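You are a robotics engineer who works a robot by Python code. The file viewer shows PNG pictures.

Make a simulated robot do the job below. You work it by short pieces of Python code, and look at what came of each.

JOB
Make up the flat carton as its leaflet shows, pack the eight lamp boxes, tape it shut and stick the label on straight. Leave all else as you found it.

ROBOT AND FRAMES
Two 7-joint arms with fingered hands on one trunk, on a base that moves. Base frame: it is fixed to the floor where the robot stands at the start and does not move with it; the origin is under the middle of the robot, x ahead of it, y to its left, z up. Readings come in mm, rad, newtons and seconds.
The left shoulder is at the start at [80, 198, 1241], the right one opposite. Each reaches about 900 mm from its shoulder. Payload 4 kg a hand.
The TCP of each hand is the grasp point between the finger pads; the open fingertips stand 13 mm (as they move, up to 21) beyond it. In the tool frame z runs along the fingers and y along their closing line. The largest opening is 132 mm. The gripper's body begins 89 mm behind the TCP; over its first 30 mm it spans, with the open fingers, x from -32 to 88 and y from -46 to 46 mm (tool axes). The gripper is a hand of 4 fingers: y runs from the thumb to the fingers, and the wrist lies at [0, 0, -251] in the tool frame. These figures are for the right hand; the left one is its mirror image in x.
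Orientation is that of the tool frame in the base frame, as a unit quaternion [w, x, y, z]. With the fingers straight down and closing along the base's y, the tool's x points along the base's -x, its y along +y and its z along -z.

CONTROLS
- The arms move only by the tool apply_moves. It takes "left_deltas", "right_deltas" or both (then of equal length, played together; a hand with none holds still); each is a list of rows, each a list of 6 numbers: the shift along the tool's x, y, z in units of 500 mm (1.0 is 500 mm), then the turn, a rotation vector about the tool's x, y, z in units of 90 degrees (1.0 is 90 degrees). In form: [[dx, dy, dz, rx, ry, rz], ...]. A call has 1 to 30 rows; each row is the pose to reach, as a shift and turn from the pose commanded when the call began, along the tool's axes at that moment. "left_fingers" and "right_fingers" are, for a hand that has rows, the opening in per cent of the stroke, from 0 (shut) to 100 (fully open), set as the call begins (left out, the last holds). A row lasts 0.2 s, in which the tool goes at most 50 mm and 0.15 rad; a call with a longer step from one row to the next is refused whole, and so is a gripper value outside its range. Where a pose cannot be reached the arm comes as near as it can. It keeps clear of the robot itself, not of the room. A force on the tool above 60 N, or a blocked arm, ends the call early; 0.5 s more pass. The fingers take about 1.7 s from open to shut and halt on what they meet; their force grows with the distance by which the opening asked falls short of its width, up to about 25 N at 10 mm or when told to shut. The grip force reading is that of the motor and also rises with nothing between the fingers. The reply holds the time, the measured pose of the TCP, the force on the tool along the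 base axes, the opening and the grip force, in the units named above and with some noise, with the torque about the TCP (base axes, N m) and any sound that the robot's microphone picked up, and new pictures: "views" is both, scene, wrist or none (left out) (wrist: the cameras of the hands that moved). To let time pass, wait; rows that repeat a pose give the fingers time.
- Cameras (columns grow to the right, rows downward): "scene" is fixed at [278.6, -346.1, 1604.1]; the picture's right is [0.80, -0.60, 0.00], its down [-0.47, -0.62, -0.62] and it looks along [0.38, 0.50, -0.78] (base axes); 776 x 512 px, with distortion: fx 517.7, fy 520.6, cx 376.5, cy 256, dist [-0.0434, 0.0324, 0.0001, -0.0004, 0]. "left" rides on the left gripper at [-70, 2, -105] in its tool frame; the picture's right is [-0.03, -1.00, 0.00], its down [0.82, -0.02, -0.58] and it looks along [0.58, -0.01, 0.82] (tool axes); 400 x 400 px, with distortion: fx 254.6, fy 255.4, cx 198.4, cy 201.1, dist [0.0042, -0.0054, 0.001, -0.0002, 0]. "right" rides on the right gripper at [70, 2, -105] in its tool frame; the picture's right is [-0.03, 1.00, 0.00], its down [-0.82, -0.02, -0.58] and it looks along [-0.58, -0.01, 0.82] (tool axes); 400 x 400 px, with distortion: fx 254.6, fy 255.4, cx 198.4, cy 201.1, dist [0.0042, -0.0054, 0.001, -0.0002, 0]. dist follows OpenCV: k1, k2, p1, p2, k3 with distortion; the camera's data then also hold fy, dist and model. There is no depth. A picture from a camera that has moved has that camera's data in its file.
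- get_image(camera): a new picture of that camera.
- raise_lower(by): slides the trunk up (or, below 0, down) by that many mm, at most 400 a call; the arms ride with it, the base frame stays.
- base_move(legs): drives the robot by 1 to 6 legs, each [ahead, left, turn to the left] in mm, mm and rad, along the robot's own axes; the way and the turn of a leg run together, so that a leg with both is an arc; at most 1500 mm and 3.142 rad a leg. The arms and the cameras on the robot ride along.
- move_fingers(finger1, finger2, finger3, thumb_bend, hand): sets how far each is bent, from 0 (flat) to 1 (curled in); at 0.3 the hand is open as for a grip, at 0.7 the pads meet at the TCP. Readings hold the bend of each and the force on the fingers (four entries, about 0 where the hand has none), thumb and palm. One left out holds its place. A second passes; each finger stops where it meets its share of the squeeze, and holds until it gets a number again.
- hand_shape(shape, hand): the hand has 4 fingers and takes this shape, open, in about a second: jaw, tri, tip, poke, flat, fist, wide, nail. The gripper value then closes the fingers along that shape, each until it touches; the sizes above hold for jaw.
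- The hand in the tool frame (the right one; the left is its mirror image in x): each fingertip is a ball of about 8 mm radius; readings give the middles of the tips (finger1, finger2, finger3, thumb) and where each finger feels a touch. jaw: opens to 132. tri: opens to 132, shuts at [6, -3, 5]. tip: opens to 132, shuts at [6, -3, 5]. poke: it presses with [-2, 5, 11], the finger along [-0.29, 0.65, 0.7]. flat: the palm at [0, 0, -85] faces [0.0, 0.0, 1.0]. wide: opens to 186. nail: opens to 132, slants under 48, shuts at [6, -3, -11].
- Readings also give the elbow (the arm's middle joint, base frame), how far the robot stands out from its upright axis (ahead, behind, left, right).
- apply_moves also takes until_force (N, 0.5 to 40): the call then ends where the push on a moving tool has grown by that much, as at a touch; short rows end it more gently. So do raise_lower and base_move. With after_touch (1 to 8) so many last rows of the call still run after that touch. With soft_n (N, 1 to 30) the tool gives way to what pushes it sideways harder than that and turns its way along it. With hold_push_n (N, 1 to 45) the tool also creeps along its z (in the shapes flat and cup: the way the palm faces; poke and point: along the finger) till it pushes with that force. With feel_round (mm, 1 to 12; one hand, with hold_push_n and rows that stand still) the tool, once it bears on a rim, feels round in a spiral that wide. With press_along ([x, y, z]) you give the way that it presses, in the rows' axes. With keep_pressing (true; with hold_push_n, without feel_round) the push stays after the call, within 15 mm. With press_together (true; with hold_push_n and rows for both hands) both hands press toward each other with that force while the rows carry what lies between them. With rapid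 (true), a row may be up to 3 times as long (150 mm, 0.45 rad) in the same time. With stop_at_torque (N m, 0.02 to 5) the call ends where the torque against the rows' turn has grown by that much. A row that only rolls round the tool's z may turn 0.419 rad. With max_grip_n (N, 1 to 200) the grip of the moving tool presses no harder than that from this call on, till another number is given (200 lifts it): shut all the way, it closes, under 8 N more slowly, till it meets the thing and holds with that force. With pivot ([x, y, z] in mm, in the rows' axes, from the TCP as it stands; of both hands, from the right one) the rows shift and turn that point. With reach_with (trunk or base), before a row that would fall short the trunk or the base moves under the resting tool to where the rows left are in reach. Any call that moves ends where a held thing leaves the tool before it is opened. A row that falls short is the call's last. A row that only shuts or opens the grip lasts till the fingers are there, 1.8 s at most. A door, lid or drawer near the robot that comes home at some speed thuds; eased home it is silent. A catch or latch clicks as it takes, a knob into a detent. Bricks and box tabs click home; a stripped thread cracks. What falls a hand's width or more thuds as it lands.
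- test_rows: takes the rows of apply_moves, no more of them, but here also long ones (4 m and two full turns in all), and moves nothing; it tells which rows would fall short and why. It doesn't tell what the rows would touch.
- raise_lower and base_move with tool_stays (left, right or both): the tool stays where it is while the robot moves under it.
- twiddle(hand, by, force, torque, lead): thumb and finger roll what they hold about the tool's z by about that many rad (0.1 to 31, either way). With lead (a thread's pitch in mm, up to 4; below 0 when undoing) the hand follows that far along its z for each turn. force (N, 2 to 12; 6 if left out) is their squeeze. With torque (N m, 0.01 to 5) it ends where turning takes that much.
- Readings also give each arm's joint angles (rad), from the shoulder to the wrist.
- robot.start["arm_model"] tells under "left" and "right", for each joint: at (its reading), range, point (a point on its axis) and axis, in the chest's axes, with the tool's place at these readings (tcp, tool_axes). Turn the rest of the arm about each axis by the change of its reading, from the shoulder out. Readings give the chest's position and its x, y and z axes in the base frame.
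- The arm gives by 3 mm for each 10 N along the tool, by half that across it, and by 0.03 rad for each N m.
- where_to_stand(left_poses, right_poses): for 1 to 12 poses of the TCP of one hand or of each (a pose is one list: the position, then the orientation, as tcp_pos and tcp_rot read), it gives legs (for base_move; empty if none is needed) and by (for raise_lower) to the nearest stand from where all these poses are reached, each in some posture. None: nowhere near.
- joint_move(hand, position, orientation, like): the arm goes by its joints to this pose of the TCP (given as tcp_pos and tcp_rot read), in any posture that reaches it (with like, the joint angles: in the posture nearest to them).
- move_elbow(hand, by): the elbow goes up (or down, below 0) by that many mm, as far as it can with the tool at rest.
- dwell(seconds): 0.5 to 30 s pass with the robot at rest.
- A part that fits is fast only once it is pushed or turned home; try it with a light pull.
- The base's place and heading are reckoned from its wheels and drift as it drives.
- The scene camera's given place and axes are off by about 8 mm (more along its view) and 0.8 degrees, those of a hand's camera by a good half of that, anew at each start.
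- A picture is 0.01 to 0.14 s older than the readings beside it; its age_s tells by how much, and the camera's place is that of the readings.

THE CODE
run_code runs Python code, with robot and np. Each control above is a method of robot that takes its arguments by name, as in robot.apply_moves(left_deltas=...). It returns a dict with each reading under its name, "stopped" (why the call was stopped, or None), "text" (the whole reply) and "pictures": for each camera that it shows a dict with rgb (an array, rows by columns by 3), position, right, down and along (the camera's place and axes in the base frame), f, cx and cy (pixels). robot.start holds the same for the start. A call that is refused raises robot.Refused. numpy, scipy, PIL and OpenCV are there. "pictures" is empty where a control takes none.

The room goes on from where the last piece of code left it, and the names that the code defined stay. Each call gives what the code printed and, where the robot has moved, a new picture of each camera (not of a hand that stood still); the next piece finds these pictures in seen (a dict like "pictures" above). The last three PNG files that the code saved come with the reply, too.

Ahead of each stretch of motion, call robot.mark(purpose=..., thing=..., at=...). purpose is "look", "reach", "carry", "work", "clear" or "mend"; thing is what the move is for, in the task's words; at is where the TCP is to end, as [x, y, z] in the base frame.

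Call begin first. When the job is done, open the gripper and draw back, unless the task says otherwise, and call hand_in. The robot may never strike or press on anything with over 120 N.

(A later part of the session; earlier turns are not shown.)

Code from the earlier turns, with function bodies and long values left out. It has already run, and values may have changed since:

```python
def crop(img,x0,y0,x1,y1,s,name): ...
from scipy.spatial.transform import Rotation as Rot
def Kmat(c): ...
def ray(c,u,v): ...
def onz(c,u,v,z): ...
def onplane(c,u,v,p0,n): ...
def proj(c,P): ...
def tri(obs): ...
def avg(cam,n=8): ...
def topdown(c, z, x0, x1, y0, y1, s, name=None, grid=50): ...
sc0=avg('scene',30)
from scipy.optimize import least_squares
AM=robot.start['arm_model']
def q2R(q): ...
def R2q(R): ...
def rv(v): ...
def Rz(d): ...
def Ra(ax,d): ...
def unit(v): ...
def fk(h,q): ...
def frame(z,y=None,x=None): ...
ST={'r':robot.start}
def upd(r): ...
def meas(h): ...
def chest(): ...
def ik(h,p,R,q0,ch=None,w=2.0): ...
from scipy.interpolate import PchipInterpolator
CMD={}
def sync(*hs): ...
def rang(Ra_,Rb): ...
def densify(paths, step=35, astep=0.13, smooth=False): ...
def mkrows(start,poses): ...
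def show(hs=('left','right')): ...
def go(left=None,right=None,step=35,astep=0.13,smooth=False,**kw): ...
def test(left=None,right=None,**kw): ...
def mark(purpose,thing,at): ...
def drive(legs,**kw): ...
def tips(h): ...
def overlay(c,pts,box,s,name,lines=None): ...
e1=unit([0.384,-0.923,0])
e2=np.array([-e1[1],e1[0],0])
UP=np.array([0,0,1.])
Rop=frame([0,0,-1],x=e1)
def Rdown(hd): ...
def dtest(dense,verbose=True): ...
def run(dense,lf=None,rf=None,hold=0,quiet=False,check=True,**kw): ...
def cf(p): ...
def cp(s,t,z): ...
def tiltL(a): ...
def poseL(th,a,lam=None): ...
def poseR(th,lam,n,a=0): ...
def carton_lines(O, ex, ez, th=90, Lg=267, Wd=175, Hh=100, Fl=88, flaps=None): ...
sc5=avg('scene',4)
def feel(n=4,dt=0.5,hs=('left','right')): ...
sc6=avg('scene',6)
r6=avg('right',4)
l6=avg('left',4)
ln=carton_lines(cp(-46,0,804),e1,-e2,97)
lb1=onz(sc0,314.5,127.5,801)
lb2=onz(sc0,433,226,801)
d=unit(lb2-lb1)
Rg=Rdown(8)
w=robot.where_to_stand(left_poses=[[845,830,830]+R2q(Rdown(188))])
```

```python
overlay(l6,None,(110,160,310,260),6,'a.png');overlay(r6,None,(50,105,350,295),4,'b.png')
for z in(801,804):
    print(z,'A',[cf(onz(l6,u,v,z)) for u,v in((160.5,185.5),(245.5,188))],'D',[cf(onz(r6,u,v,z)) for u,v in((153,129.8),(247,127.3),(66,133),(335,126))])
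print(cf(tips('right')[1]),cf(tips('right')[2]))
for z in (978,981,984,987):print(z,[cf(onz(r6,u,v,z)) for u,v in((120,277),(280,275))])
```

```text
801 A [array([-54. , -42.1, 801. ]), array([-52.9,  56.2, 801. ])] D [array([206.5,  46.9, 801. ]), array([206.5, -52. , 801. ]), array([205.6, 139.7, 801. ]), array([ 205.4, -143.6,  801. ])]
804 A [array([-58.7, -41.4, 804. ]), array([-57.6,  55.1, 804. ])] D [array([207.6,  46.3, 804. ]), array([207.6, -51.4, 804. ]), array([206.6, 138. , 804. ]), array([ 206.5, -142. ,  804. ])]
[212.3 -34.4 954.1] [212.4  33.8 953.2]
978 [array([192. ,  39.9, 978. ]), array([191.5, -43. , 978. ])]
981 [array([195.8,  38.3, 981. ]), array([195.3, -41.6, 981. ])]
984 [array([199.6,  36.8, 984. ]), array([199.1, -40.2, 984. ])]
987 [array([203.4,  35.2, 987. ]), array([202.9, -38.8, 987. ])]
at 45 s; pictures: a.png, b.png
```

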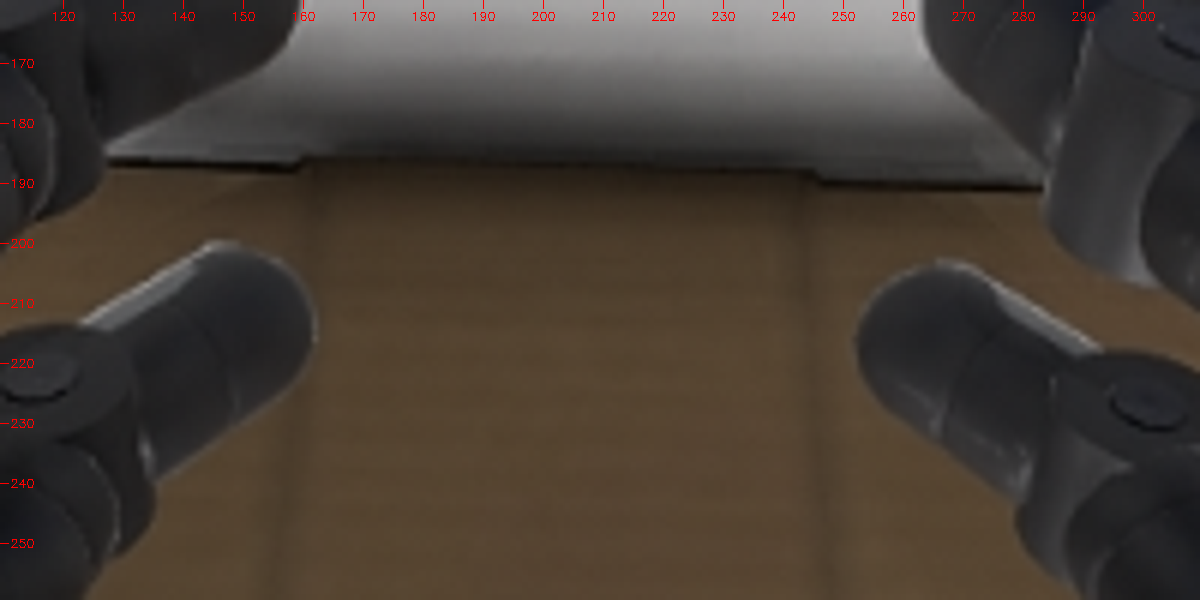

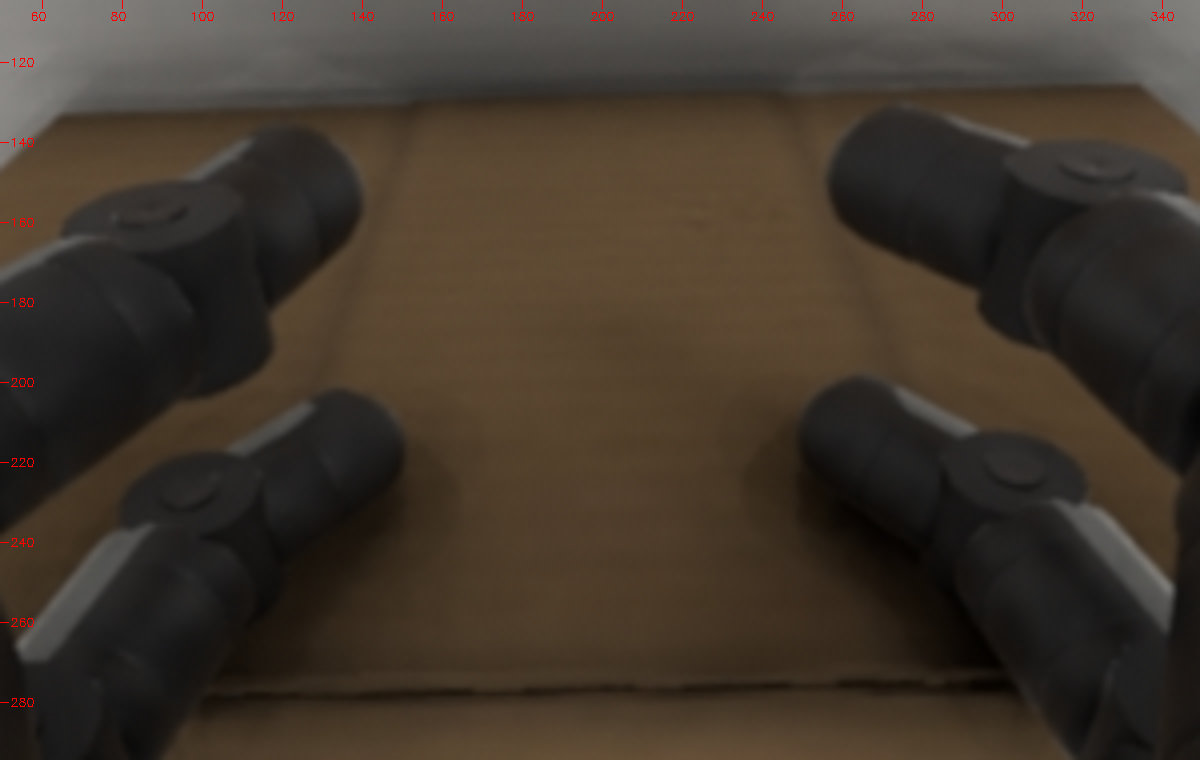

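```python
def ballpose(h,c,R): return (np.array(c)-R@np.array([18 if h=='left' else -18,0,5.]),R)
gl=ballpose('left',cp(-60.5,1,891),tiltL(22));gr=ballpose('right',cp(212.5,1,895),tiltL(-22))
Cc=cp(76,1,892.5)
def rigid(pose,c0,c1,Q): return (np.array(c1)+Q@(pose[0]-c0),Q@pose[1])
tgt=np.array([600,60,945.]);yawT=0
def standpath(gl,gr,Cc):
    Ls=[];Rs=[]
    for a,z,s in((0,915,0),(12,950,.15),(30,978,.4),(55,982,.7),(75,970,.9),(90,952,1)):
        c=Cc+(tgt-Cc)*s;c[2]=z;Q=Rz(yawT*s)@Ra(e1,a)
        Ls.append(rigid(gl,Cc,c,Q));Rs.append(rigid(gr,Cc,c,Q))
    return Ls,Rs
Ls,Rs=standpath(gl,gr,Cc)
def armtrace(h,poses,q0=None,ch=None):
    q=np.array(ST['r'][h+'_joint angles']) if q0 is None else q0
    ch=ch or chest()
    for p,R in poses:
        q,e,a=ik(h,p,R,q,ch);pts=fk(h,q)[2]@ch[1].T+ch[0]
        print(h,'q',np.round(q*100).astype(int),'err %.0f %.2f'%(e,a),'elbow',np.round(pts[3]),'wrist',np.round(pts[5]))
    return q
print(Cc)
armtrace('left',[gl]+Ls);armtrace('right',[gr]+Rs)
d=densify({'left':[gl]+Ls,'right':[gr]+Rs},smooth=True);print(len(d['left']),dtest(d))
```

```text
[608.1 171.2 892.5]
left q [  25  -49  131  123  152 -264 -180] err 0 0.00 elbow [ 241.  307. 1013.] wrist [ 512.  401. 1122.]
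left q [  25  -52  143  116  158 -270 -173] err 0 0.00 elbow [ 244.  308. 1029.] wrist [ 512.  401. 1145.]
left q [  19  -61  134  152  144 -259 -181] err 0 0.00 elbow [ 217.  296. 1010.] wrist [ 467.  366. 1175.]
left q [   4  -65  105  200  106 -226 -203] err 0 0.00 elbow [174. 284. 975.] wrist [ 403.  313. 1177.]
left q [ -29  -77   63  236   29 -145 -235] err 0 0.00 elbow [ 75. 305. 957.] wrist [ 333.  251. 1114.]
left q [ -59  -78   33  235  -51  -88 -210] err 0 0.00 elbow [ 37. 360. 962.] wrist [ 300.  216. 1030.]
left q [ -70  -68   12  223 -124  -73 -155] err 0 0.00 elbow [ 41. 379. 957.] wrist [292. 202. 952.]
right q [  -1   12  123   48  256  249 -115] err 0 0.00 elbow [ 401.  -90. 1081.] wrist [ 704.  -59. 1126.]
right q [  -1   13  129   44  251  255 -118] err 0 0.00 elbow [ 403.  -90. 1094.] wrist [ 704.  -59. 1149.]
right q [   5   -8  142   69  262  250 -120] err 0 0.00 elbow [ 368. -104. 1078.] wrist [ 658.  -94. 1178.]
right q [  19  -27  128  119  286  237 -121] err 0 0.00 elbow [ 327. -121. 1029.] wrist [ 593. -148. 1180.]
right q [  31   39  -20  236  286  254 -133] err 12 0.21 elbow [ 337. -138.  935.] wrist [ 534. -182. 1167.]
right q [  30   32  -21  248  286  240 -131] err 30 0.50 elbow [ 313. -132.  926.] wrist [ 502. -173. 1165.]
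right q [  60   14  -45  214  195 -154  228] err 0 0.00 elbow [ 214. -111.  912.] wrist [ 480. -260.  952.]
TEST: right hand would fall short: row 12, 13, 14, 15, 16, 17, 18, 19 (row 12: joint 5 at its end (1 is at the shoulder); short by 8.0 mm and 0.105 rad; another posture of the arm reaches the last pose; with reach_with the robot looks for a place from which the rows are in reach)
left fingertips at the last pose, as now bent (base frame): [[548.0, 223.0, 918.0], [549.0, 187.0, 917.0], [549.0, 187.0, 986.0], [548.0, 223.0, 986.0]]
right fingertips at the last pose, as now bent (base frame): [[677.0, -93.0, 919.0], [651.0, -68.0, 919.0], [651.0, -68.0, 987.0], [676.0, -94.0, 987.0]]
19 False
at 45 s; pictures: scene
```

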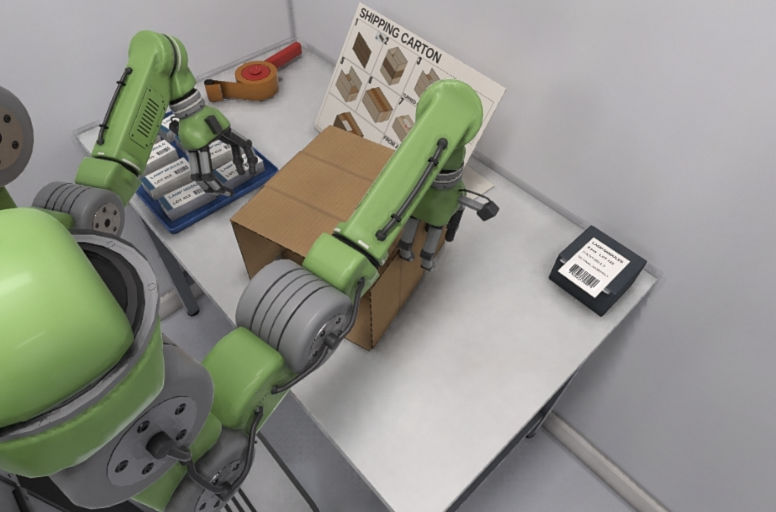

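```python
gr=ballpose('right',cp(212.5,1,895),tiltL(-14))
def standpath(gl,gr,Cc):
    Ls=[];Rs=[]
    for a,z,s,sy in((0,915,0,0),(12,950,.2,.2),(30,978,.5,.5),(55,982,.8,.8),(75,970,.95,.95),(90,952,1,1)):
        c=Cc+(tgt-Cc)*s;c[2]=z;Q=Rz(yawT*sy)@Ra(e1,a)
        Ls.append(rigid(gl,Cc,c,Q));Rs.append(rigid(gr,Cc,c,Q))
    return Ls,Rs
for tgt,yawT in((np.array([600,20,945.]),-40),(np.array([590,40,945.]),-45)):
    Ls,Rs=standpath(gl,gr,Cc)
    armtrace('left',[gl]+Ls);armtrace('right',[gr]+Rs)
    d=densify({'left':[gl]+Ls,'right':[gr]+Rs},astep=0.09,smooth=True);print(len(d['left']),dtest(d))
```

```text
left q [  25  -49  131  123  152 -264 -180] err 0 0.00 elbow [ 241.  307. 1013.] wrist [ 512.  401. 1122.]
left q [  25  -52  143  116  158 -270 -173] err 0 0.00 elbow [ 244.  308. 1029.] wrist [ 512.  401. 1145.]
left q [  17  -50  135  138  151 -263 -188] err 0 0.00 elbow [ 243.  302. 1017.] wrist [ 498.  370. 1175.]
left q [   9  -43  111  166  133 -234 -227] err 0 0.00 elbow [239. 296. 989.] wrist [ 478.  339. 1177.]
left q [   6  -44   80  187  116 -171 -295] err 0 0.00 elbow [198. 288. 953.] wrist [ 457.  327. 1114.]
left q [  -2    9  -21  242  111 -156 -300] err 18 0.21 elbow [205. 286. 911.] wrist [ 456.  304. 1087.]
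left q [ -40  -20  -22  224    6  -31 -300] err 31 0.39 elbow [111. 305. 916.] wrist [401. 212. 957.]
right q [  -8    8  129   51  243  248 -111] err 0 0.00 elbow [ 393.  -78. 1083.] wrist [ 691.  -28. 1139.]
right q [  -8   10  135   46  238  254 -115] err 0 0.00 elbow [ 395.  -78. 1096.] wrist [ 691.  -28. 1162.]
right q [   2  -29  152   89  244  252 -107] err 0 0.00 elbow [ 332. -101. 1065.] wrist [ 611.  -81. 1192.]
right q [ 15 -67 137 161 263 227 -84] err 0 0.00 elbow [ 242. -111. 1012.] wrist [ 491. -126. 1192.]
right q [ 21 -59  42 251 286 165 -52] err 0 0.00 elbow [124. -98. 938.] wrist [ 367. -129. 1124.]
right q [  7 -79   9 257 286  65   0] err 3 0.03 elbow [  11. -113.  979.] wrist [ 313. -107. 1034.]
right q [ 14 -74 -11 243 286   0  28] err 1 0.01 elbow [ -5. -98. 987.] wrist [ 300. -114.  952.]
TEST: left hand would fall short: row 22, 23, 24, 25, 26, 27, 28 (row 22: joint 7 at its end (1 is at the shoulder); short by 5.0 mm and 0.035 rad; another posture of the arm reaches the last pose; with reach_with the robot looks for a place from which the rows are in reach)
right hand would fall short: row 21, 22, 23, 24, 25, 26, 27, 28 (row 21: joint 4, 5 at its end (1 is at the shoulder); short by 7.0 mm and 0.07 rad; the last pose is in reach with the trunk moved by 100.0 mm; with reach_with the robot looks for a place from which the rows are in reach)
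left fingertips at the last pose, as now bent (base frame): [[664.0, 178.0, 918.0], [642.0, 149.0, 917.0], [642.0, 149.0, 986.0], [664.0, 178.0, 986.0]]
right fingertips at the last pose, as now bent (base frame): [[556.0, -146.0, 919.0], [557.0, -110.0, 919.0], [557.0, -111.0, 987.0], [555.0, -146.0, 987.0]]
28 False
left q [  25  -49  131  123  152 -264 -180] err 0 0.00 elbow [ 241.  307. 1013.] wrist [ 512.  401. 1122.]
left q [  25  -52  143  116  158 -270 -173] err 0 0.00 elbow [ 244.  308. 1029.] wrist [ 512.  401. 1145.]
left q [  19  -49  135  136  153 -264 -190] err 0 0.00 elbow [ 245.  304. 1018.] wrist [ 500.  376. 1175.]
left q [  14  -41  112  162  140 -237 -231] err 0 0.00 elbow [245. 300. 992.] wrist [ 484.  355. 1177.]
left q [  14  -39   80  182  131 -180 -300] err 0 0.00 elbow [213. 293. 955.] wrist [ 469.  352. 1114.]
left q [  10   17  -21  236  136 -176 -300] err 22 0.23 elbow [233. 295. 914.] wrist [ 476.  341. 1096.]
left q [   3   12  -21  239  122 -159 -300] err 43 0.48 elbow [218. 289. 912.] wrist [ 467.  317. 1088.]
right q [  -8    8  129   51  243  248 -111] err 0 0.00 elbow [ 393.  -78. 1083.] wrist [ 691.  -28. 1139.]
right q [  -8   10  135   46  238  254 -115] err 0 0.00 elbow [ 395.  -78. 1096.] wrist [ 691.  -28. 1162.]
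right q [   1  -31  152   92  244  252 -105] err 0 0.00 elbow [ 328. -100. 1062.] wrist [ 605.  -77. 1192.]
right q [  9 -70 134 170 258 227 -77] err 0 0.00 elbow [ 231. -109. 1007.] wrist [ 476. -111. 1192.]
right q [  0 -99  80 235 272 139 -20] err 0 0.00 elbow [  74. -122.  985.] wrist [ 347.  -97. 1124.]
right q [ -32 -101   35  244  210   79   70] err 0 0.00 elbow [  11. -194. 1005.] wrist [ 293.  -74. 1034.]
right q [-48 -89  12 231 132  83 141] err 0 0.00 elbow [  23. -228.  998.] wrist [279. -66. 952.]
TEST: left hand would fall short: row 23, 24, 25, 26, 27, 28, 29 (row 23: joint 7 at its end (1 is at the shoulder); short by 7.0 mm and 0.07 rad; another posture of the arm reaches the last pose; with reach_with the robot looks for a place from which the rows are in reach)
left fingertips at the last pose, as now bent (base frame): [[668.0, 191.0, 918.0], [643.0, 165.0, 917.0], [643.0, 165.0, 986.0], [668.0, 191.0, 986.0]]
right fingertips at the last pose, as now bent (base frame): [[532.0, -122.0, 919.0], [536.0, -86.0, 919.0], [536.0, -86.0, 987.0], [531.0, -122.0, 987.0]]
29 False
at 45 s; pictures: scene
```

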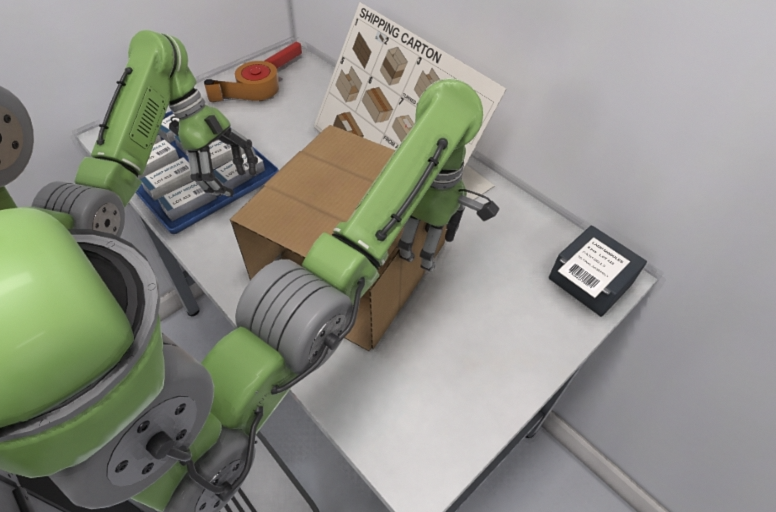

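```python
def inward(h,n,tilt):
    # hand points along horizontal n, tilted `tilt` deg from straight down, camera on the upper side
    n=unit(n);t=np.radians(tilt);z=n*np.sin(t)-UP*np.cos(t);c=n*np.cos(t)+UP*np.sin(t)
    return frame(z,x=c if h=='right' else -c)
def campair(h,c,R): return (np.array(c)-R@np.array([18 if h=='right' else -18,0,5.]),R)
gl=campair('left',cp(-60.5,1,891),inward('left',e1,55));gr=campair('right',cp(212.5,1,895),inward('right',-e1,52))
qR=np.array([-.1,0,1.,.8,2.0,-2.5,1.]);qL=np.array([.5,-.4,1.2,1.2,2.2,-2.4,.9])
for tgt,yawT in((np.array([570,50,945.]),-20),(np.array([570,50,945.]),-55)):
    Ls,Rs=standpath(gl,gr,Cc)
    armtrace('left',[gl]+Ls,qL);armtrace('right',[gr]+Rs,qR)
```

```text
left q [  55  -44  111  114  194 -244  100] err 0 0.00 elbow [225. 320. 987.] wrist [ 471.  501. 1023.]
left q [  55  -46  118  114  199 -249  108] err 0 0.00 elbow [227. 321. 996.] wrist [ 471.  501. 1046.]
left q [  51  -52  118  131  197 -242   94] err 0 0.00 elbow [216. 312. 993.] wrist [ 461.  477. 1078.]
left q [  45  -55  109  152  190 -224   63] err 0 0.00 elbow [201. 299. 981.] wrist [ 447.  445. 1091.]
left q [  39  -59   91  168  182 -192    3] err 0 0.00 elbow [171. 282. 961.] wrist [ 430.  417. 1057.]
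left q [  36  -58   75  170  189 -170  -51] err 0 0.00 elbow [152. 272. 949.] wrist [ 423.  404. 1004.]
left q [  35  -53   63  163  202 -162  -93] err 0 0.00 elbow [145. 270. 940.] wrist [423. 401. 952.]
right q [  17   37   74   55  198 -265   87] err 0 0.00 elbow [ 436. -127. 1049.] wrist [ 742. -152. 1039.]
right q [  17   35   84   50  204 -270   94] err 0 0.00 elbow [ 436. -127. 1062.] wrist [ 742. -152. 1061.]
right q [  26    6  106   74  213 -270   92] err 0 0.00 elbow [ 385. -141. 1041.] wrist [ 683. -194. 1093.]
right q [  43  -22  110  114  214 -255   69] err 0 0.00 elbow [ 320. -149. 1006.] wrist [ 594. -247. 1105.]
right q [  64  -43   96  147  210 -227   14] err 0 0.00 elbow [ 250. -134.  970.] wrist [ 499. -287. 1066.]
right q [  76  -49   81  155  216 -210  -37] err 0 0.00 elbow [ 216. -114.  953.] wrist [ 453. -302. 1008.]
right q [  79  -48   70  149  227 -204  -74] err 0 0.00 elbow [ 206. -106.  944.] wrist [ 440. -306.  952.]
left q [  55  -44  111  114  194 -244  100] err 0 0.00 elbow [225. 320. 987.] wrist [ 471.  501. 1023.]
left q [  55  -46  118  114  199 -249  108] err 0 0.00 elbow [227. 321. 996.] wrist [ 471.  501. 1046.]
left q [  48  -36  118  111  207 -254   95] err 0 0.00 elbow [ 250.  332. 1003.] wrist [ 502.  491. 1078.]
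left q [  37  -16  106  107  214 -251   64] err 0 0.00 elbow [ 290.  341. 1007.] wrist [ 554.  472. 1091.]
left q [  27    4   83  100  219 -237    6] err 0 0.00 elbow [ 325.  340. 1001.] wrist [ 608.  446. 1057.]
left q [  22   18   64   89  228 -228  -41] err 0 0.00 elbow [346. 337. 996.] wrist [ 639.  429. 1004.]
left q [  19   28   49   79  239 -227  -76] err 0 0.00 elbow [358. 337. 992.] wrist [651. 421. 952.]
right q [  17   37   74   55  198 -265   87] err 0 0.00 elbow [ 436. -127. 1049.] wrist [ 742. -152. 1039.]
right q [  17   35   84   50  204 -270   94] err 0 0.00 elbow [ 436. -127. 1062.] wrist [ 742. -152. 1061.]
right q [  30  -11  109   94  208 -262   97] err 0 0.00 elbow [ 349. -139. 1019.] wrist [ 641. -202. 1093.]
right q [  50  -54  103  164  191 -230   71] err 0 0.00 elbow [ 232. -119.  974.] wrist [ 486. -232. 1105.]
right q [  74  -91   70  220  167 -177   -2] err 0 0.00 elbow [106. -29. 974.] wrist [ 339. -208. 1066.]
right q [  89 -105   44  230  178 -147  -75] err 0 0.00 elbow [  63.   44. 1007.] wrist [ 276. -178. 1008.]
right q [  95 -102   31  221  201 -143 -124] err 0 0.00 elbow [  64.   63. 1011.] wrist [ 259. -167.  952.]
at 45 s; pictures: none, as the robot has not moved
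```

```python
def fkw(h,q,ch=None):
    cp_,cR=ch or chest();p,R,pts=fk(h,q);return cR@p+cp_,cR@R,pts@cR.T+cp_
preR=(gr[0]+e1*55+UP*10,gr[1]);preL=(gl[0]-e1*25+UP*10,gl[1])
qpre,_,_=ik('right',*preR,qR)
awayR=(cp(290,0,975),Rop);qa,_,_=ik('right',*awayR,ST['r']['right_joint angles'])
qmid=np.array([0.30,0.05,1.15,0.7,2.05,0,-0.1])
print(np.round(qa,2).tolist(),np.round(qpre,2).tolist())
for a,b in((qa,qmid),(qmid,qpre)):
    for s in np.linspace(0,1,7):
        p,R,pts=fkw('right',a+(b-a)*s);print(np.round(p),'cf',np.round(cf(p)),'z',np.round(R[:,2],2).tolist(),'cam',np.round(p+R@[80,0,-105]),'wrist',np.round(pts[5]))
```

```text
[-0.08, 0.17, 1.51, 0.29, 2.07, 2.61, -1.3] [0.25, 0.54, 0.64, 0.43, 2.03, -2.75, 0.85]
[689. -27. 975.] cf [290.  -0. 975.] z [0.0, -0.0, -1.0] cam [ 720. -101. 1080.] wrist [ 689.  -27. 1226.]
[ 753. -128.  974.] cf [408.  20. 974.] z [0.23, -0.28, -0.93] cam [ 753. -170. 1100.] wrist [ 695.  -57. 1209.]
[ 812. -213. 1004.] cf [ 509.   42. 1004.] z [0.45, -0.49, -0.74] cam [ 778. -223. 1131.] wrist [ 698.  -88. 1191.]
[ 860. -271. 1055.] cf [ 581.   64. 1055.] z [0.65, -0.6, -0.47] cam [ 792. -257. 1167.] wrist [ 698. -120. 1173.]
[ 894. -297. 1114.] cf [ 618.   85. 1114.] z [0.8, -0.58, -0.16] cam [ 797. -274. 1200.] wrist [ 694. -151. 1154.]
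[ 911. -292. 1166.] cf [ 620.  103. 1166.] z [0.89, -0.44, 0.12] cam [ 794. -275. 1224.] wrist [ 688. -181. 1136.]
[ 910. -261. 1199.] cf [ 591.  114. 1199.] z [0.93, -0.2, 0.32] cam [ 784. -264. 1236.] wrist [ 678. -210. 1118.]
[ 910. -261. 1199.] cf [ 591.  114. 1199.] z [0.93, -0.2, 0.32] cam [ 784. -264. 1236.] wrist [ 678. -210. 1118.]
[ 922. -165. 1201.] cf [ 507.  162. 1201.] z [0.91, 0.18, 0.38] cam [ 800. -203. 1233.] wrist [ 694. -210. 1104.]
[ 905.  -72. 1171.] cf [ 414.  182. 1171.] z [0.77, 0.55, 0.32] cam [ 801. -142. 1214.] wrist [ 710. -209. 1091.]
[ 862.   -0. 1115.] cf [ 332.  169. 1115.] z [0.54, 0.83, 0.14] cam [ 789.  -90. 1178.] wrist [ 725. -208. 1079.]
[ 802.   35. 1042.] cf [ 276.  128. 1042.] z [0.25, 0.96, -0.1] cam [ 764.  -54. 1131.] wrist [ 739. -207. 1068.]
[739.  28. 964.] cf [258.  67. 964.] z [-0.05, 0.93, -0.37] cam [ 732.  -40. 1077.] wrist [ 752. -205. 1058.]
[687. -19. 894.] cf [282.   1. 894.] z [-0.3, 0.73, -0.62] cam [ 700.  -50. 1022.] wrist [ 763. -202. 1049.]
at 45 s; pictures: none, as the robot has not moved
```

```python
def roll(R,d): return R@Rz(d)
preL=(gl[0]-e1*25+UP*8,gl[1])
Lw=[(cp(-185,1,905),roll(tiltL(32),-60)),(cp(-150,1,905),roll(tiltL(42),-120)),preL]
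p0=CMD['right'][0]
Rw=[(cp(262,0,966),Rop),(cp(285,0,975),Rop),(cp(300,0,980),Rop)]
mark('reach','short walls of the carton',preL[0])
r=go(Lw,Rw,astep=0.148,smooth=True)
sc7=avg('scene',3)
overlay(sc7,None,(200,100,520,380),3.5,'a.png',carton_lines(cp(-53,0,803),e1,-e2,80,260,180,100,90))
```

```text
left p [541.5 332.7 886.6] err [ 1.  -0.9 -0.5] z [ 31. -76. -57.] x [-22.  53. -82.] F [0.1, -0.6, 0.2] M [0.0, -0.01, 0.0] open 52.2 ff [0.0, 0.0, 0.0, 0.1, 0.0, 0.0] q [0.61, -0.62, 1.68, 0.55, 1.81, -2.33, 0.72]
right p [693.7 -38.9 982. ] err [ 0.5 -2.9  2. ] z [   0.    0. -100.] x [ 38. -92.  -0.] F [0.0, 0.0, 0.3] M [-0.01, 0.01, 0.0] open 52.5 ff [0.0, 0.0, 0.1, 0.0, 0.0, 0.1] q [-0.06, 0.21, 1.52, 0.27, 2.03, 2.66, -1.36]
t 49.4 stopped None
at 49 s; pictures: scene, right, left, a.png
```

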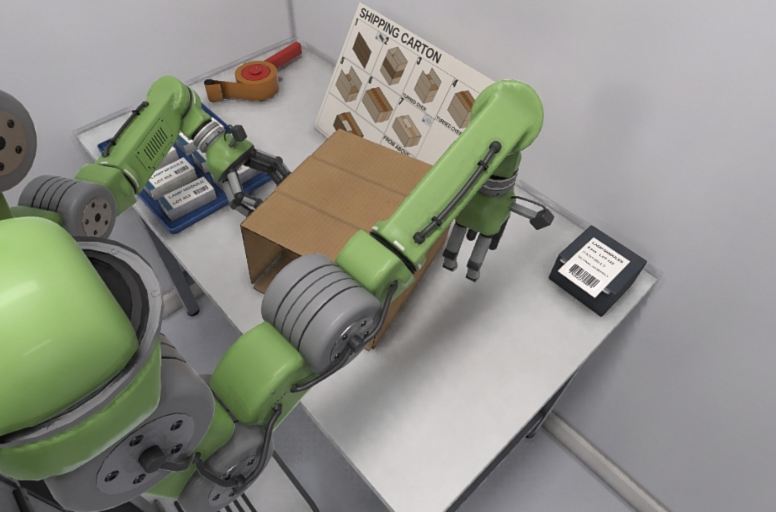

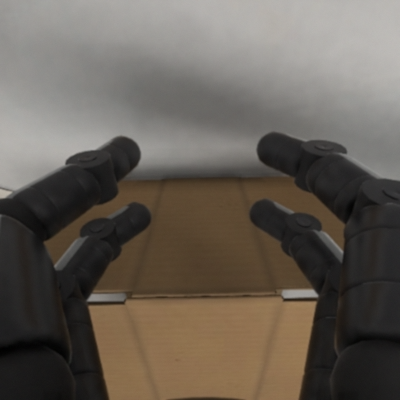

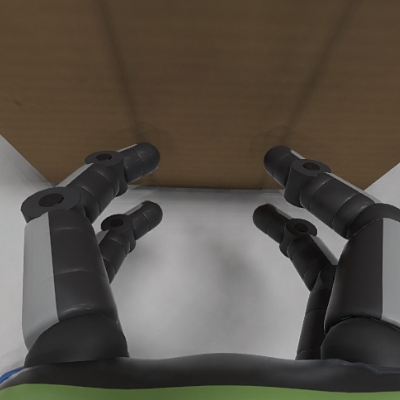

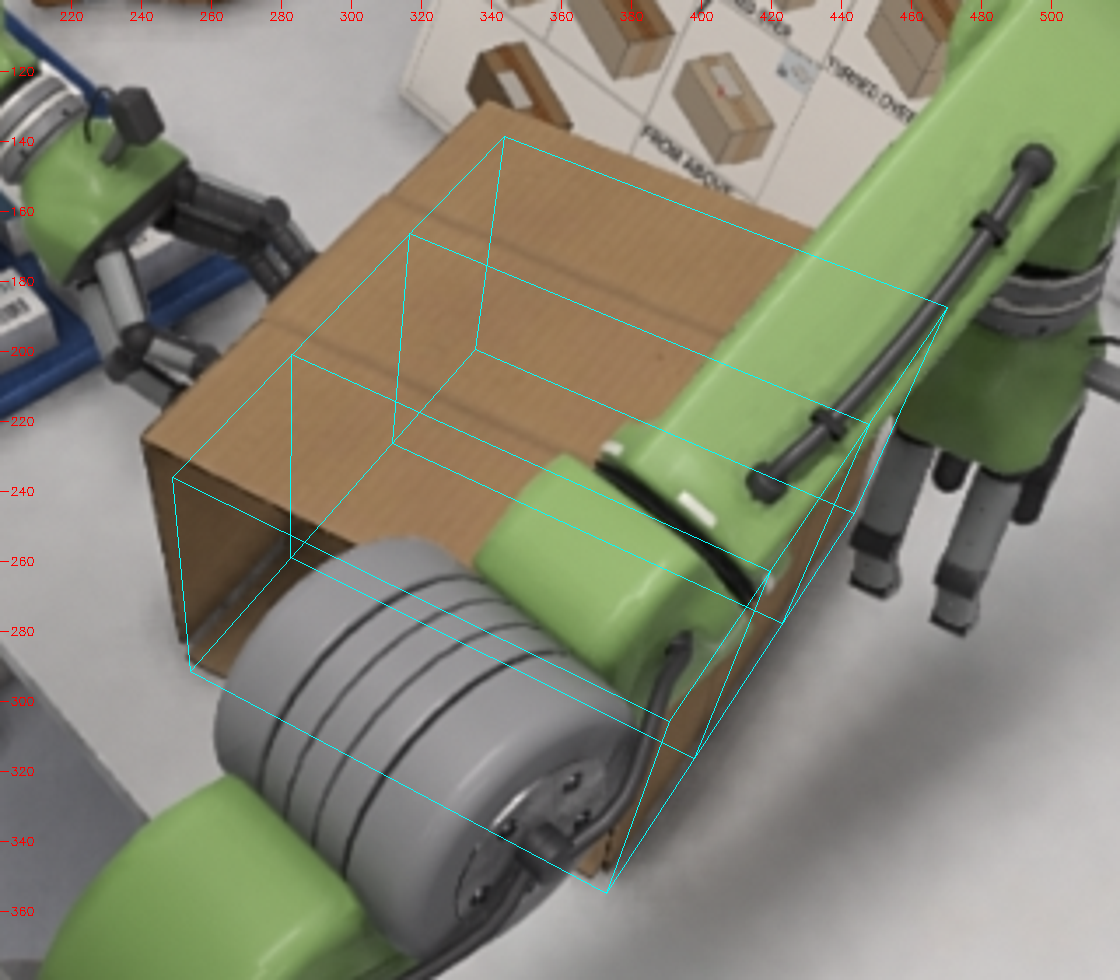

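```python
def jmove(h,p,R,like=None):
    a=dict(hand=h,position=[float(x) for x in p],orientation=R2q(R))
    if like is not None:a['like']=[float(x) for x in like]
    r=upd(robot.joint_move(**a));CMD[h]=(np.array(p,float),R)
    if r['stopped'] or np.linalg.norm(meas(h)[0]-p)>8: sync(h);print('JM?',r['text'][:400])
    show((h,));return r
mark('reach','short walls of the carton',preR[0])
qmid=np.array([0.30,0.05,1.15,0.7,2.05,-0.35,0.0])
p,R,_=fkw('right',qmid)
jmove('right',p,R,qmid)
if ST['r']['right_joint angles'][5]<0.1:
    jmove('right',preR[0],preR[1],qpre)
```

```text
Traceback (most recent call last):
  File "code32", line 10, in <module>
    jmove('right',p,R,qmid)
    ~~~~~^^^^^^^^^^^^^^^^^^
  File "code32", line 4, in jmove
    r=upd(robot.joint_move(**a));CMD[h]=(np.array(p,float),R)
          ~~~~~~~~~~~~~~~~^^^^^
Refused: it found no way there; nothing moved
at 49 s; pictures: scene
```

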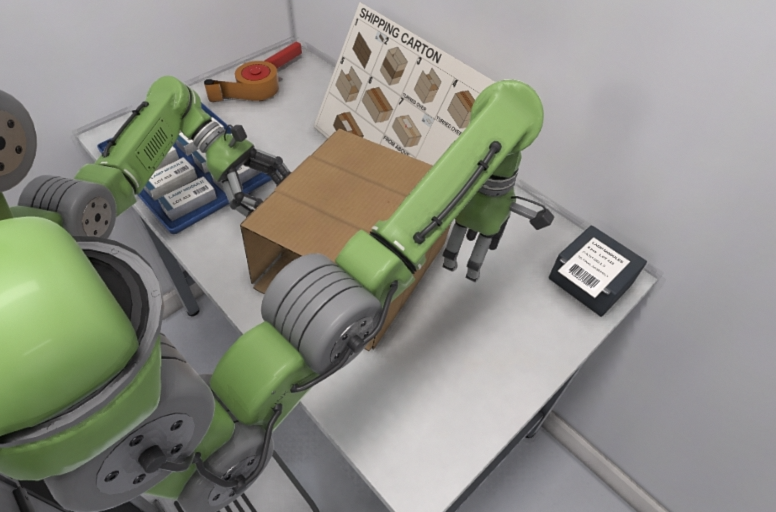

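```python
qa=np.array(ST['r']['right_joint angles']);qm1=np.array([0.26,0.08,1.2,0.6,2.05,0.7,-0.45])
path=[fkw('right',qa+(qm1-qa)*s)[:2] for s in np.linspace(0,1,6)[1:]]
r=go(None,path,step=45,astep=0.148,smooth=True)
qa=np.array(ST['r']['right_joint angles'])
qm2=qa.copy();qm2[5]=-0.9;qm2[6]=qa[6]+0.6;qm2[4]=2.05
for s in np.linspace(0,1,4): print(np.round(fkw('right',qa+(qm2-qa)*s)[0]))
```

```text
right p [ 889.4 -346.5 1099.4] err [-0.9 -4.   0.6] z [ 80. -59.  -8.] x [-20. -39.  90.] F [0.7, 0.1, 0.1] M [-0.03, 0.0, 0.02] open 52.5 ff [0.0, 0.0, 0.0, 0.0, 0.0, 0.0] q [0.27, 0.17, 0.88, 0.95, 2.15, 0.79, -0.64]
t 52.6 stopped None
[ 889. -347. 1101.]
[ 913. -279. 1199.]
[ 902. -170. 1249.]
[ 862.  -56. 1235.]
at 53 s; pictures: scene, right
```

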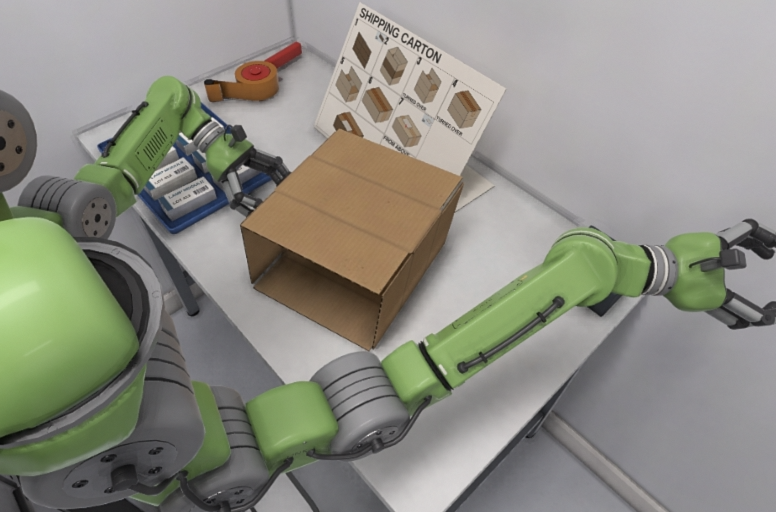

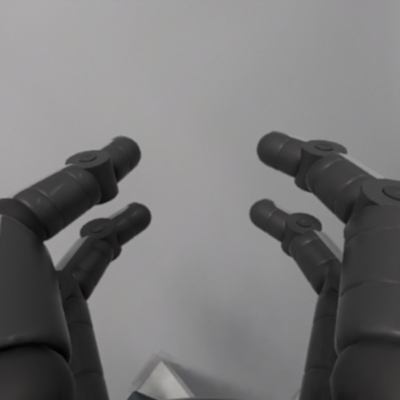

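```python
sc8=avg('scene',8)
qm2=qa.copy();qm2[5]=-0.9;qm2[6]=0.0;qm2[4]=2.1;qm2[1]=0.3;qm2[2]=0.7;qm2[3]=0.85;qm2[0]=0.28
p,R,_=fkw('right',qm2);print(p)
jmove('right',p,R,qm2)
qa=np.array(ST['r']['right_joint angles'])
if qa[5]<-0.3:
    preR=(gr[0]+e1*35+UP*8,gr[1]);qpre,_,_=ik('right',*preR,qR)
    path=[fkw('right',qa+(qpre-qa)*s)[:2] for s in np.linspace(0,1,5)[1:-1]]
    path=[(p+e1*25,R) for p,R in path]+[preR]
    print([np.round(cf(p)) for p,_ in path])
    r=go(None,path,step=42,astep=0.148,smooth=True)
```

```text
[ 903.1  -75.7 1168.4]
right p [ 903.5  -76.6 1167.4] err [ 0.4 -0.9 -1. ] z [75. 53. 39.] x [-44.  -4.  90.] F [-0.8, 0.6, -0.7] M [0.03, -0.02, 0.0] open 52.5 ff [0.0, 0.0, 0.0, 0.0, 0.1, 0.0] q [0.28, 0.3, 0.69, 0.86, 2.1, -0.9, 0.01]
t 55.0 stopped None
[array([ 354.,  168., 1117.]), array([ 291.,  128., 1044.]), array([267.,  67., 964.]), array([263.,   1., 892.])]
right p [679.1  -1.8 891.6] err [-0.7 -0.8 -0.3] z [-30.  73. -62.] x [-24.  57.  79.] F [0.2, 0.3, -0.2] M [0.0, 0.02, 0.05] open 52.5 ff [0.1, 0.0, 0.0, 0.0, 0.0, 0.0] q [0.23, 0.44, 0.78, 0.42, 2.02, -2.72, 0.86]
t 57.8 stopped None
at 58 s; pictures: scene, right
```

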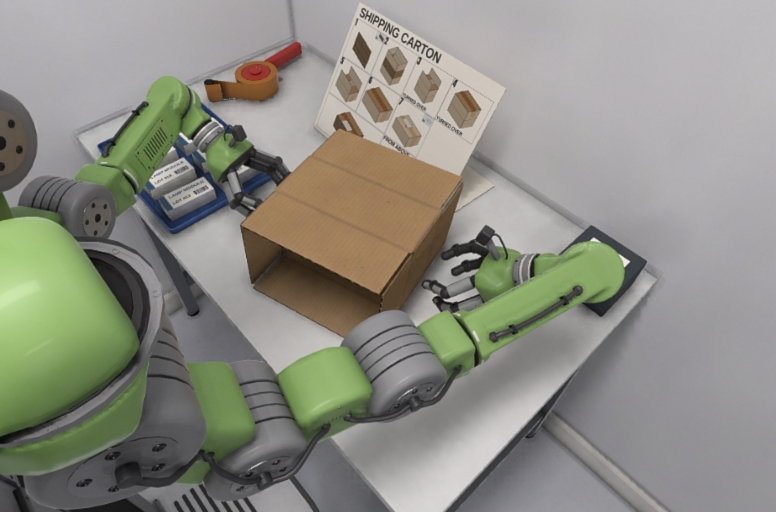

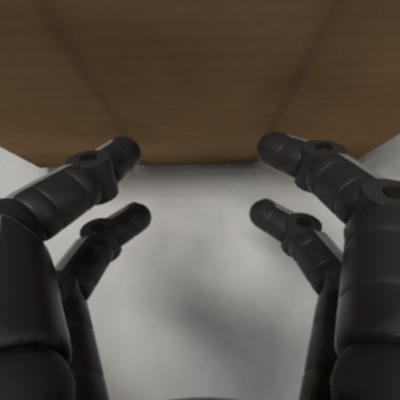

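```python
gl=campair('left',cp(-56,1,892),inward('left',e1,55));gr=campair('right',cp(214,1,894),inward('right',-e1,52))
mark('reach','short walls of the carton',gl[0])
go([(gl[0]-e1*9,gl[1])],[(gr[0]+e1*10,gr[1])],step=15,quiet=True)
r=go([(gl[0]+e1*2,gl[1])],[(gr[0]-e1*2,gr[1])],step=2.5,until_force=7,hold=2)
print(ST['r'].get('left_touch'),ST['r'].get('right_touch'));print([cf(t) for t in tips('left')],[cf(t) for t in tips('right')])
```

```text
>> stopped in row 3 (left hand): the force on the tool changed by as much as was asked; the commanded pose now lies on the row's line, as far along as the tool got
STOP: stopped in row 3 (left hand): the force on the tool changed by as much as was asked; the commanded pose now lies on the row's line, as far along as the tool got
left p [546.8 313.6 880. ] err [0. 0. 0.] z [ 32. -76. -57.] x [-22.  52. -82.] F [0.0, 0.9, 0.4] M [-0.03, -0.02, 0.03] open 52.7 ff [1.3, 0.0, 0.1, 0.0, 0.3, 0.0] q [0.56, -0.64, 1.6, 0.69, 1.8, -2.29, 0.75]
right p [670.3  21.2 883.1] err [0. 0. 0.] z [-29.  73. -62.] x [-23.  57.  79.] F [1.3, -1.6, 0.4] M [0.03, 0.03, -0.06] open 52.8 ff [1.7, 0.0, 0.1, 0.0, 0.0, 0.0] q [0.19, 0.36, 0.88, 0.38, 1.94, -2.61, 0.8]
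t 59.8 stopped stopped in row 3 (left hand): the force on the tool changed by as much as was asked; the commanded pose now lies on the row's line, as far along as the tool got
[[-22.5, 35.4, 15.2], None, None, None] [[23.0, 33.9, 13.8], None, None, None]
[array([-64.2,  34.5, 892.3]), array([-84.2,  34.1, 862.9]), array([-84.3, -34.6, 861.6]), array([-64.4, -35.8, 892.4])] [array([223.7,  35.2, 894.4]), array([246.5,  35. , 866.1]), array([244.8, -33.2, 865.7]), array([222.5, -33.3, 894.3])]
at 60 s; pictures: scene, right, left
```

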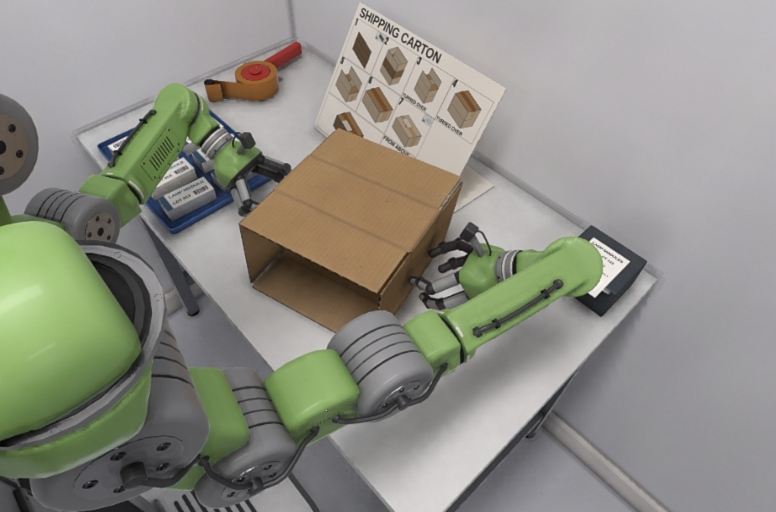

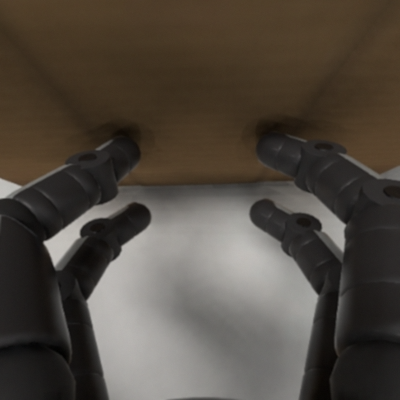

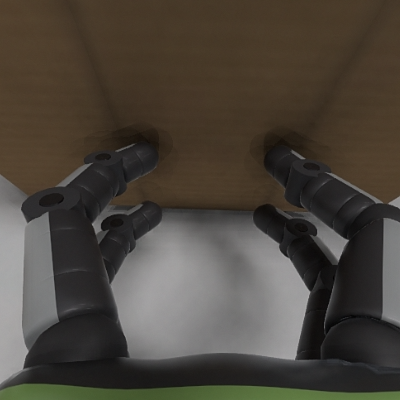

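```python
gl=(meas('left')[0]+e1*2.8,gl[1]);gr=(meas('right')[0]-e1*2.8,gr[1])
r=go([gl],[gr],step=3,hold=2)
```

```text
left p [547.5 314.2 880.3] err [-0.4  3.2  0.3] z [ 32. -75. -57.] x [-22.  53. -82.] F [-3.2, 6.8, 1.1] M [-0.12, -0.02, 0.23] open 52.4 ff [6.8, 0.0, 0.2, 0.0, 0.8, 0.0] q [0.56, -0.64, 1.59, 0.71, 1.81, -2.3, 0.76]
right p [670.7  20.4 885.2] err [ 1.5 -3.4  2.1] z [-31.  73. -61.] x [-24.  56.  79.] F [3.6, -6.9, -1.3] M [0.08, 0.07, -0.28] open 52.9 ff [7.6, 0.0, 0.1, 0.1, 0.1, 0.0] q [0.18, 0.37, 0.88, 0.36, 1.95, -2.62, 0.8]
t 60.9 stopped None
at 61 s; pictures: scene
```

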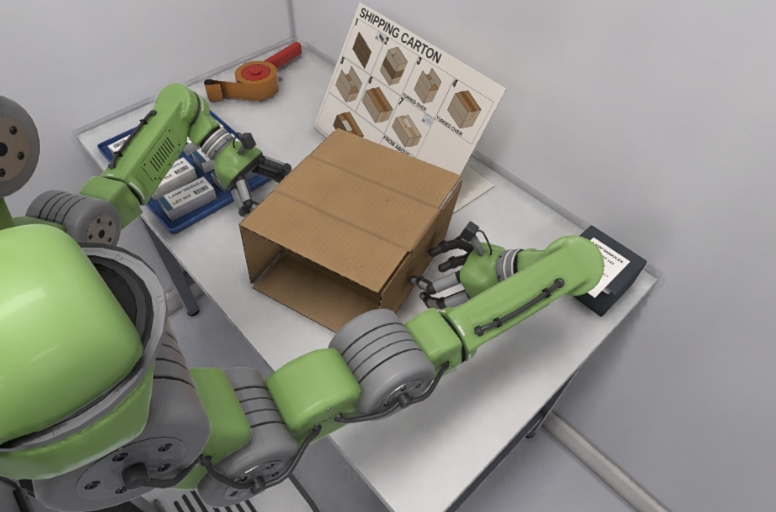

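```python
def about(pose,c,Q): return (np.array(c)+Q@(pose[0]-np.array(c)),Q@pose[1])
gl=about(CMD['left'],cp(-64,15,892),Rz(1.3));gr=about(CMD['right'],cp(223,15,894),Rz(-1.8))
r=go([gl],[gr],step=3,hold=2)
print(ST['r'].get('left_touch'),ST['r'].get('right_touch'))
```

```text
left p [547.2 314.1 880.6] err [-0.6  3.5  0.6] z [ 33. -75. -57.] x [-22.  52. -82.] F [-3.6, 9.3, 0.6] M [-0.11, -0.07, -0.24] open 51.3 ff [1.6, 0.1, 0.0, 0.0, 8.3, 0.0] q [0.56, -0.66, 1.59, 0.72, 1.8, -2.29, 0.76]
right p [670.7  19.2 884.4] err [ 2.  -4.9  1.3] z [-29.  74. -61.] x [-23.  57.  79.] F [3.2, -8.7, 0.3] M [0.07, 0.05, 0.24] open 53.6 ff [2.4, 0.0, 0.0, 0.0, 7.5, 0.0] q [0.19, 0.35, 0.9, 0.38, 1.94, -2.61, 0.81]
t 62.0 stopped None
[[-22.8, 35.0, 15.6], None, None, [-22.6, -36.8, 13.9]] [[23.2, 35.3, 15.7], None, None, [22.8, -37.6, 13.1]]
at 62 s; pictures: scene
```

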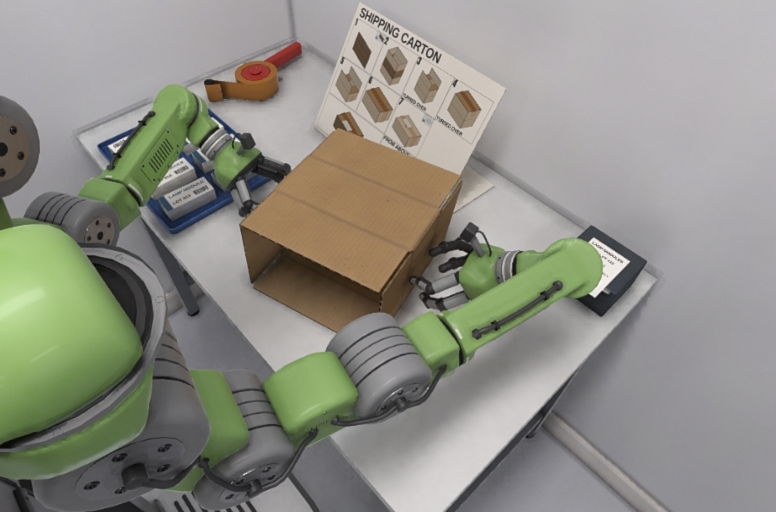

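```python
gl=about(CMD['left'],cp(-64,0,892),Rz(-0.35));gr=about(CMD['right'],cp(223,0,894),Rz(0.45))
Cc=cp(80,0,893);tgt=np.array([575,30,950.]);yawT=-22
key=np.array([[0,0,893,0],[1,0,918,0.02],[2.3,12,952,.2],[3.8,32,980,.45],[5.5,57,983,.75],[7,78,968,.95],[8,90,950,1]])
f=PchipInterpolator(key[:,0],key[:,1:]);Ld=[];Rd=[]
for t in np.linspace(0,8,23)[1:]:
    a,z,s=f(t);c=Cc+(tgt-Cc)*s;c[2]=z;Q=Rz(yawT*s)@Ra(e1,a)
    Ld.append(rigid(gl,Cc,c,Q));Rd.append(rigid(gr,Cc,c,Q))
mark('carry','carton: stand the tube on its end',Ld[-1][0])
r=run({'left':Ld,'right':Rd},hold=1)
```

```text
>> the left upper arm leant on something, up to 72 N
>> hardest press of base, trunk or arm so far: 65 N
>> stops so far: 1
>> stopped in row 9 (left hand): the arm was blocked (upper arm on the robot's body); the commanded pose is now the measured one
STOP: stopped in row 9 (left hand): the arm was blocked (upper arm on the robot's body); the commanded pose is now the measured one
left p [556.3 291.1 941.4] err [0. 0. 0.] z [ 39. -74. -55.] x [  1.  60. -80.] F [-0.3, 1.8, -0.5] M [-0.02, -0.03, -0.09] open 54.0 ff [0.0, 0.1, 0.1, 0.1, 2.2, 0.0] q [0.51, -0.77, 1.67, 0.93, 1.84, -2.27, 0.69]
right p [651.7 -12.  946.6] err [0. 0. 0.] z [-10.  80. -59.] x [-36.  53.  77.] F [1.7, -1.7, 0.5] M [0.0, -0.05, 0.11] open 51.4 ff [0.0, 0.1, 0.1, 0.1, 2.0, 0.0] q [0.3, 0.0, 1.32, 0.49, 2.06, -2.63, 0.79]
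t 64.1 stopped stopped in row 9 (left hand): the arm was blocked (upper arm on the robot's body); the commanded pose is now the measured one
at 64 s; hardest press of base, trunk or arm so far: 65 N; pictures: scene, right, left
```

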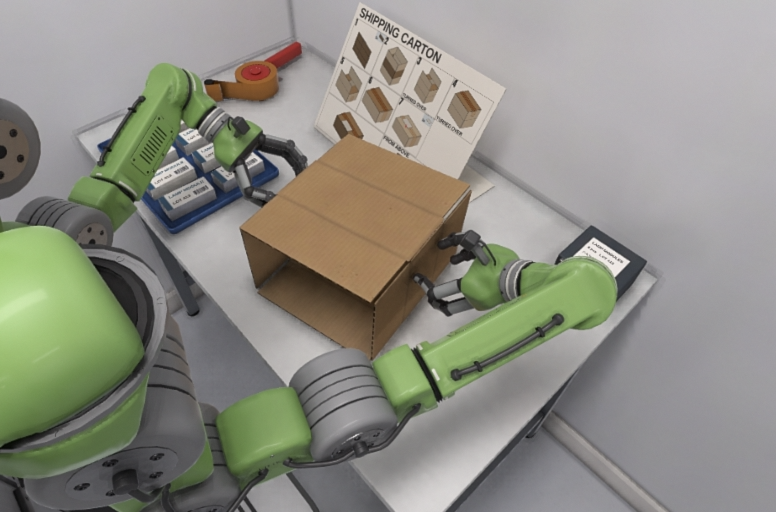

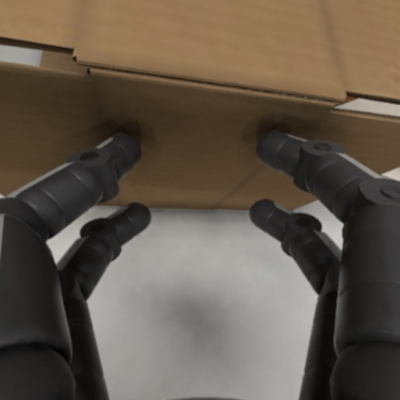

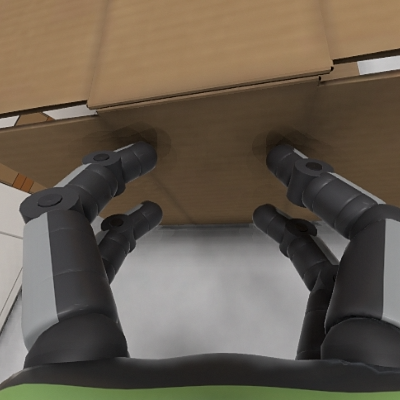

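```python
sc9=avg('scene',6);l9=avg('left',4);r9=avg('right',4)
overlay(sc8,None,(220,110,490,370),4.5,'a.png');overlay(sc9,None,(220,110,490,370),4.5,'b.png')
print([np.round(cf(t)) for t in tips('left')],[np.round(cf(t)) for t in tips('right')])
def ik3(h,p,R,q0,ch=None,j3=1.66):
    cp_,cR=ch if ch is not None else chest()
    pl=cR.T@(np.array(p)-cp_);Rl=cR.T@R
    rg=np.array(AM[h]['range']);q0=np.clip(np.array(q0,float),rg[:,0]+1e-3,rg[:,1]-1e-3)
    def f(q):
        a,b,_=fk(h,q);return np.r_[a-pl,200*Rot.from_matrix(b@Rl.T).as_rotvec(),0.3*(q-q0),3*(q[2]-j3)]
    s=least_squares(f,q0,bounds=(rg[:,0],rg[:,1]),max_nfev=40)
    e=f(s.x);return s.x,float(np.linalg.norm(e[:3])),float(np.linalg.norm(e[3:6])/200)
def mkch(x,y,hd,z): return (np.array([x,y,z],float),Rz(hd))
def trace(h,poses,q0=None,ch=None,verbose=True):
    q=np.array(ST['r'][h+'_joint angles']) if q0 is None else np.array(q0,float)
    ch=ch or chest();worst=999;we=0
    for p,R in poses:
        q,e,a=ik3(h,p,R,q,ch);loc=fk(h,q)[2];pts=loc@ch[1].T+ch[0];y3=abs(loc[2][1])
        worst=min(worst,y3 if loc[2][0]<110 else 999);we=max(we,e+200*a)
        if verbose:print(h,'q',np.round(q*100).astype(int),'err %.0f %.2f'%(e,a),'j3 loc',np.round(loc[2]),'elbow',np.round(pts[3]),'wrist',np.round(pts[5]))
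    return q,worst,we
trace('left',[meas('left')]);trace('right',[meas('right')])
```

```text
[array([-39.,  29., 962.]), array([-57.,  38., 933.]), array([-62., -29., 915.]), array([-43., -40., 946.])] [array([249.,   3., 965.]), array([273.,   7., 938.]), array([266., -58., 922.]), array([242., -63., 949.])]
left q [  51  -76  166   94  184 -227   69] err 0 0.00 j3 loc [ -22.  141. -122.] elbow [ 207.  305. 1036.] wrist [ 459.  476. 1080.]
right q [  30    3  158    3  185 -242   49] err 0 0.00 j3 loc [  84. -200. -168.] elbow [ 378. -147. 1109.] wrist [ 677. -213. 1096.]
at 64 s; hardest press of base, trunk or arm so far: 65 N; pictures: a.png, b.png
```

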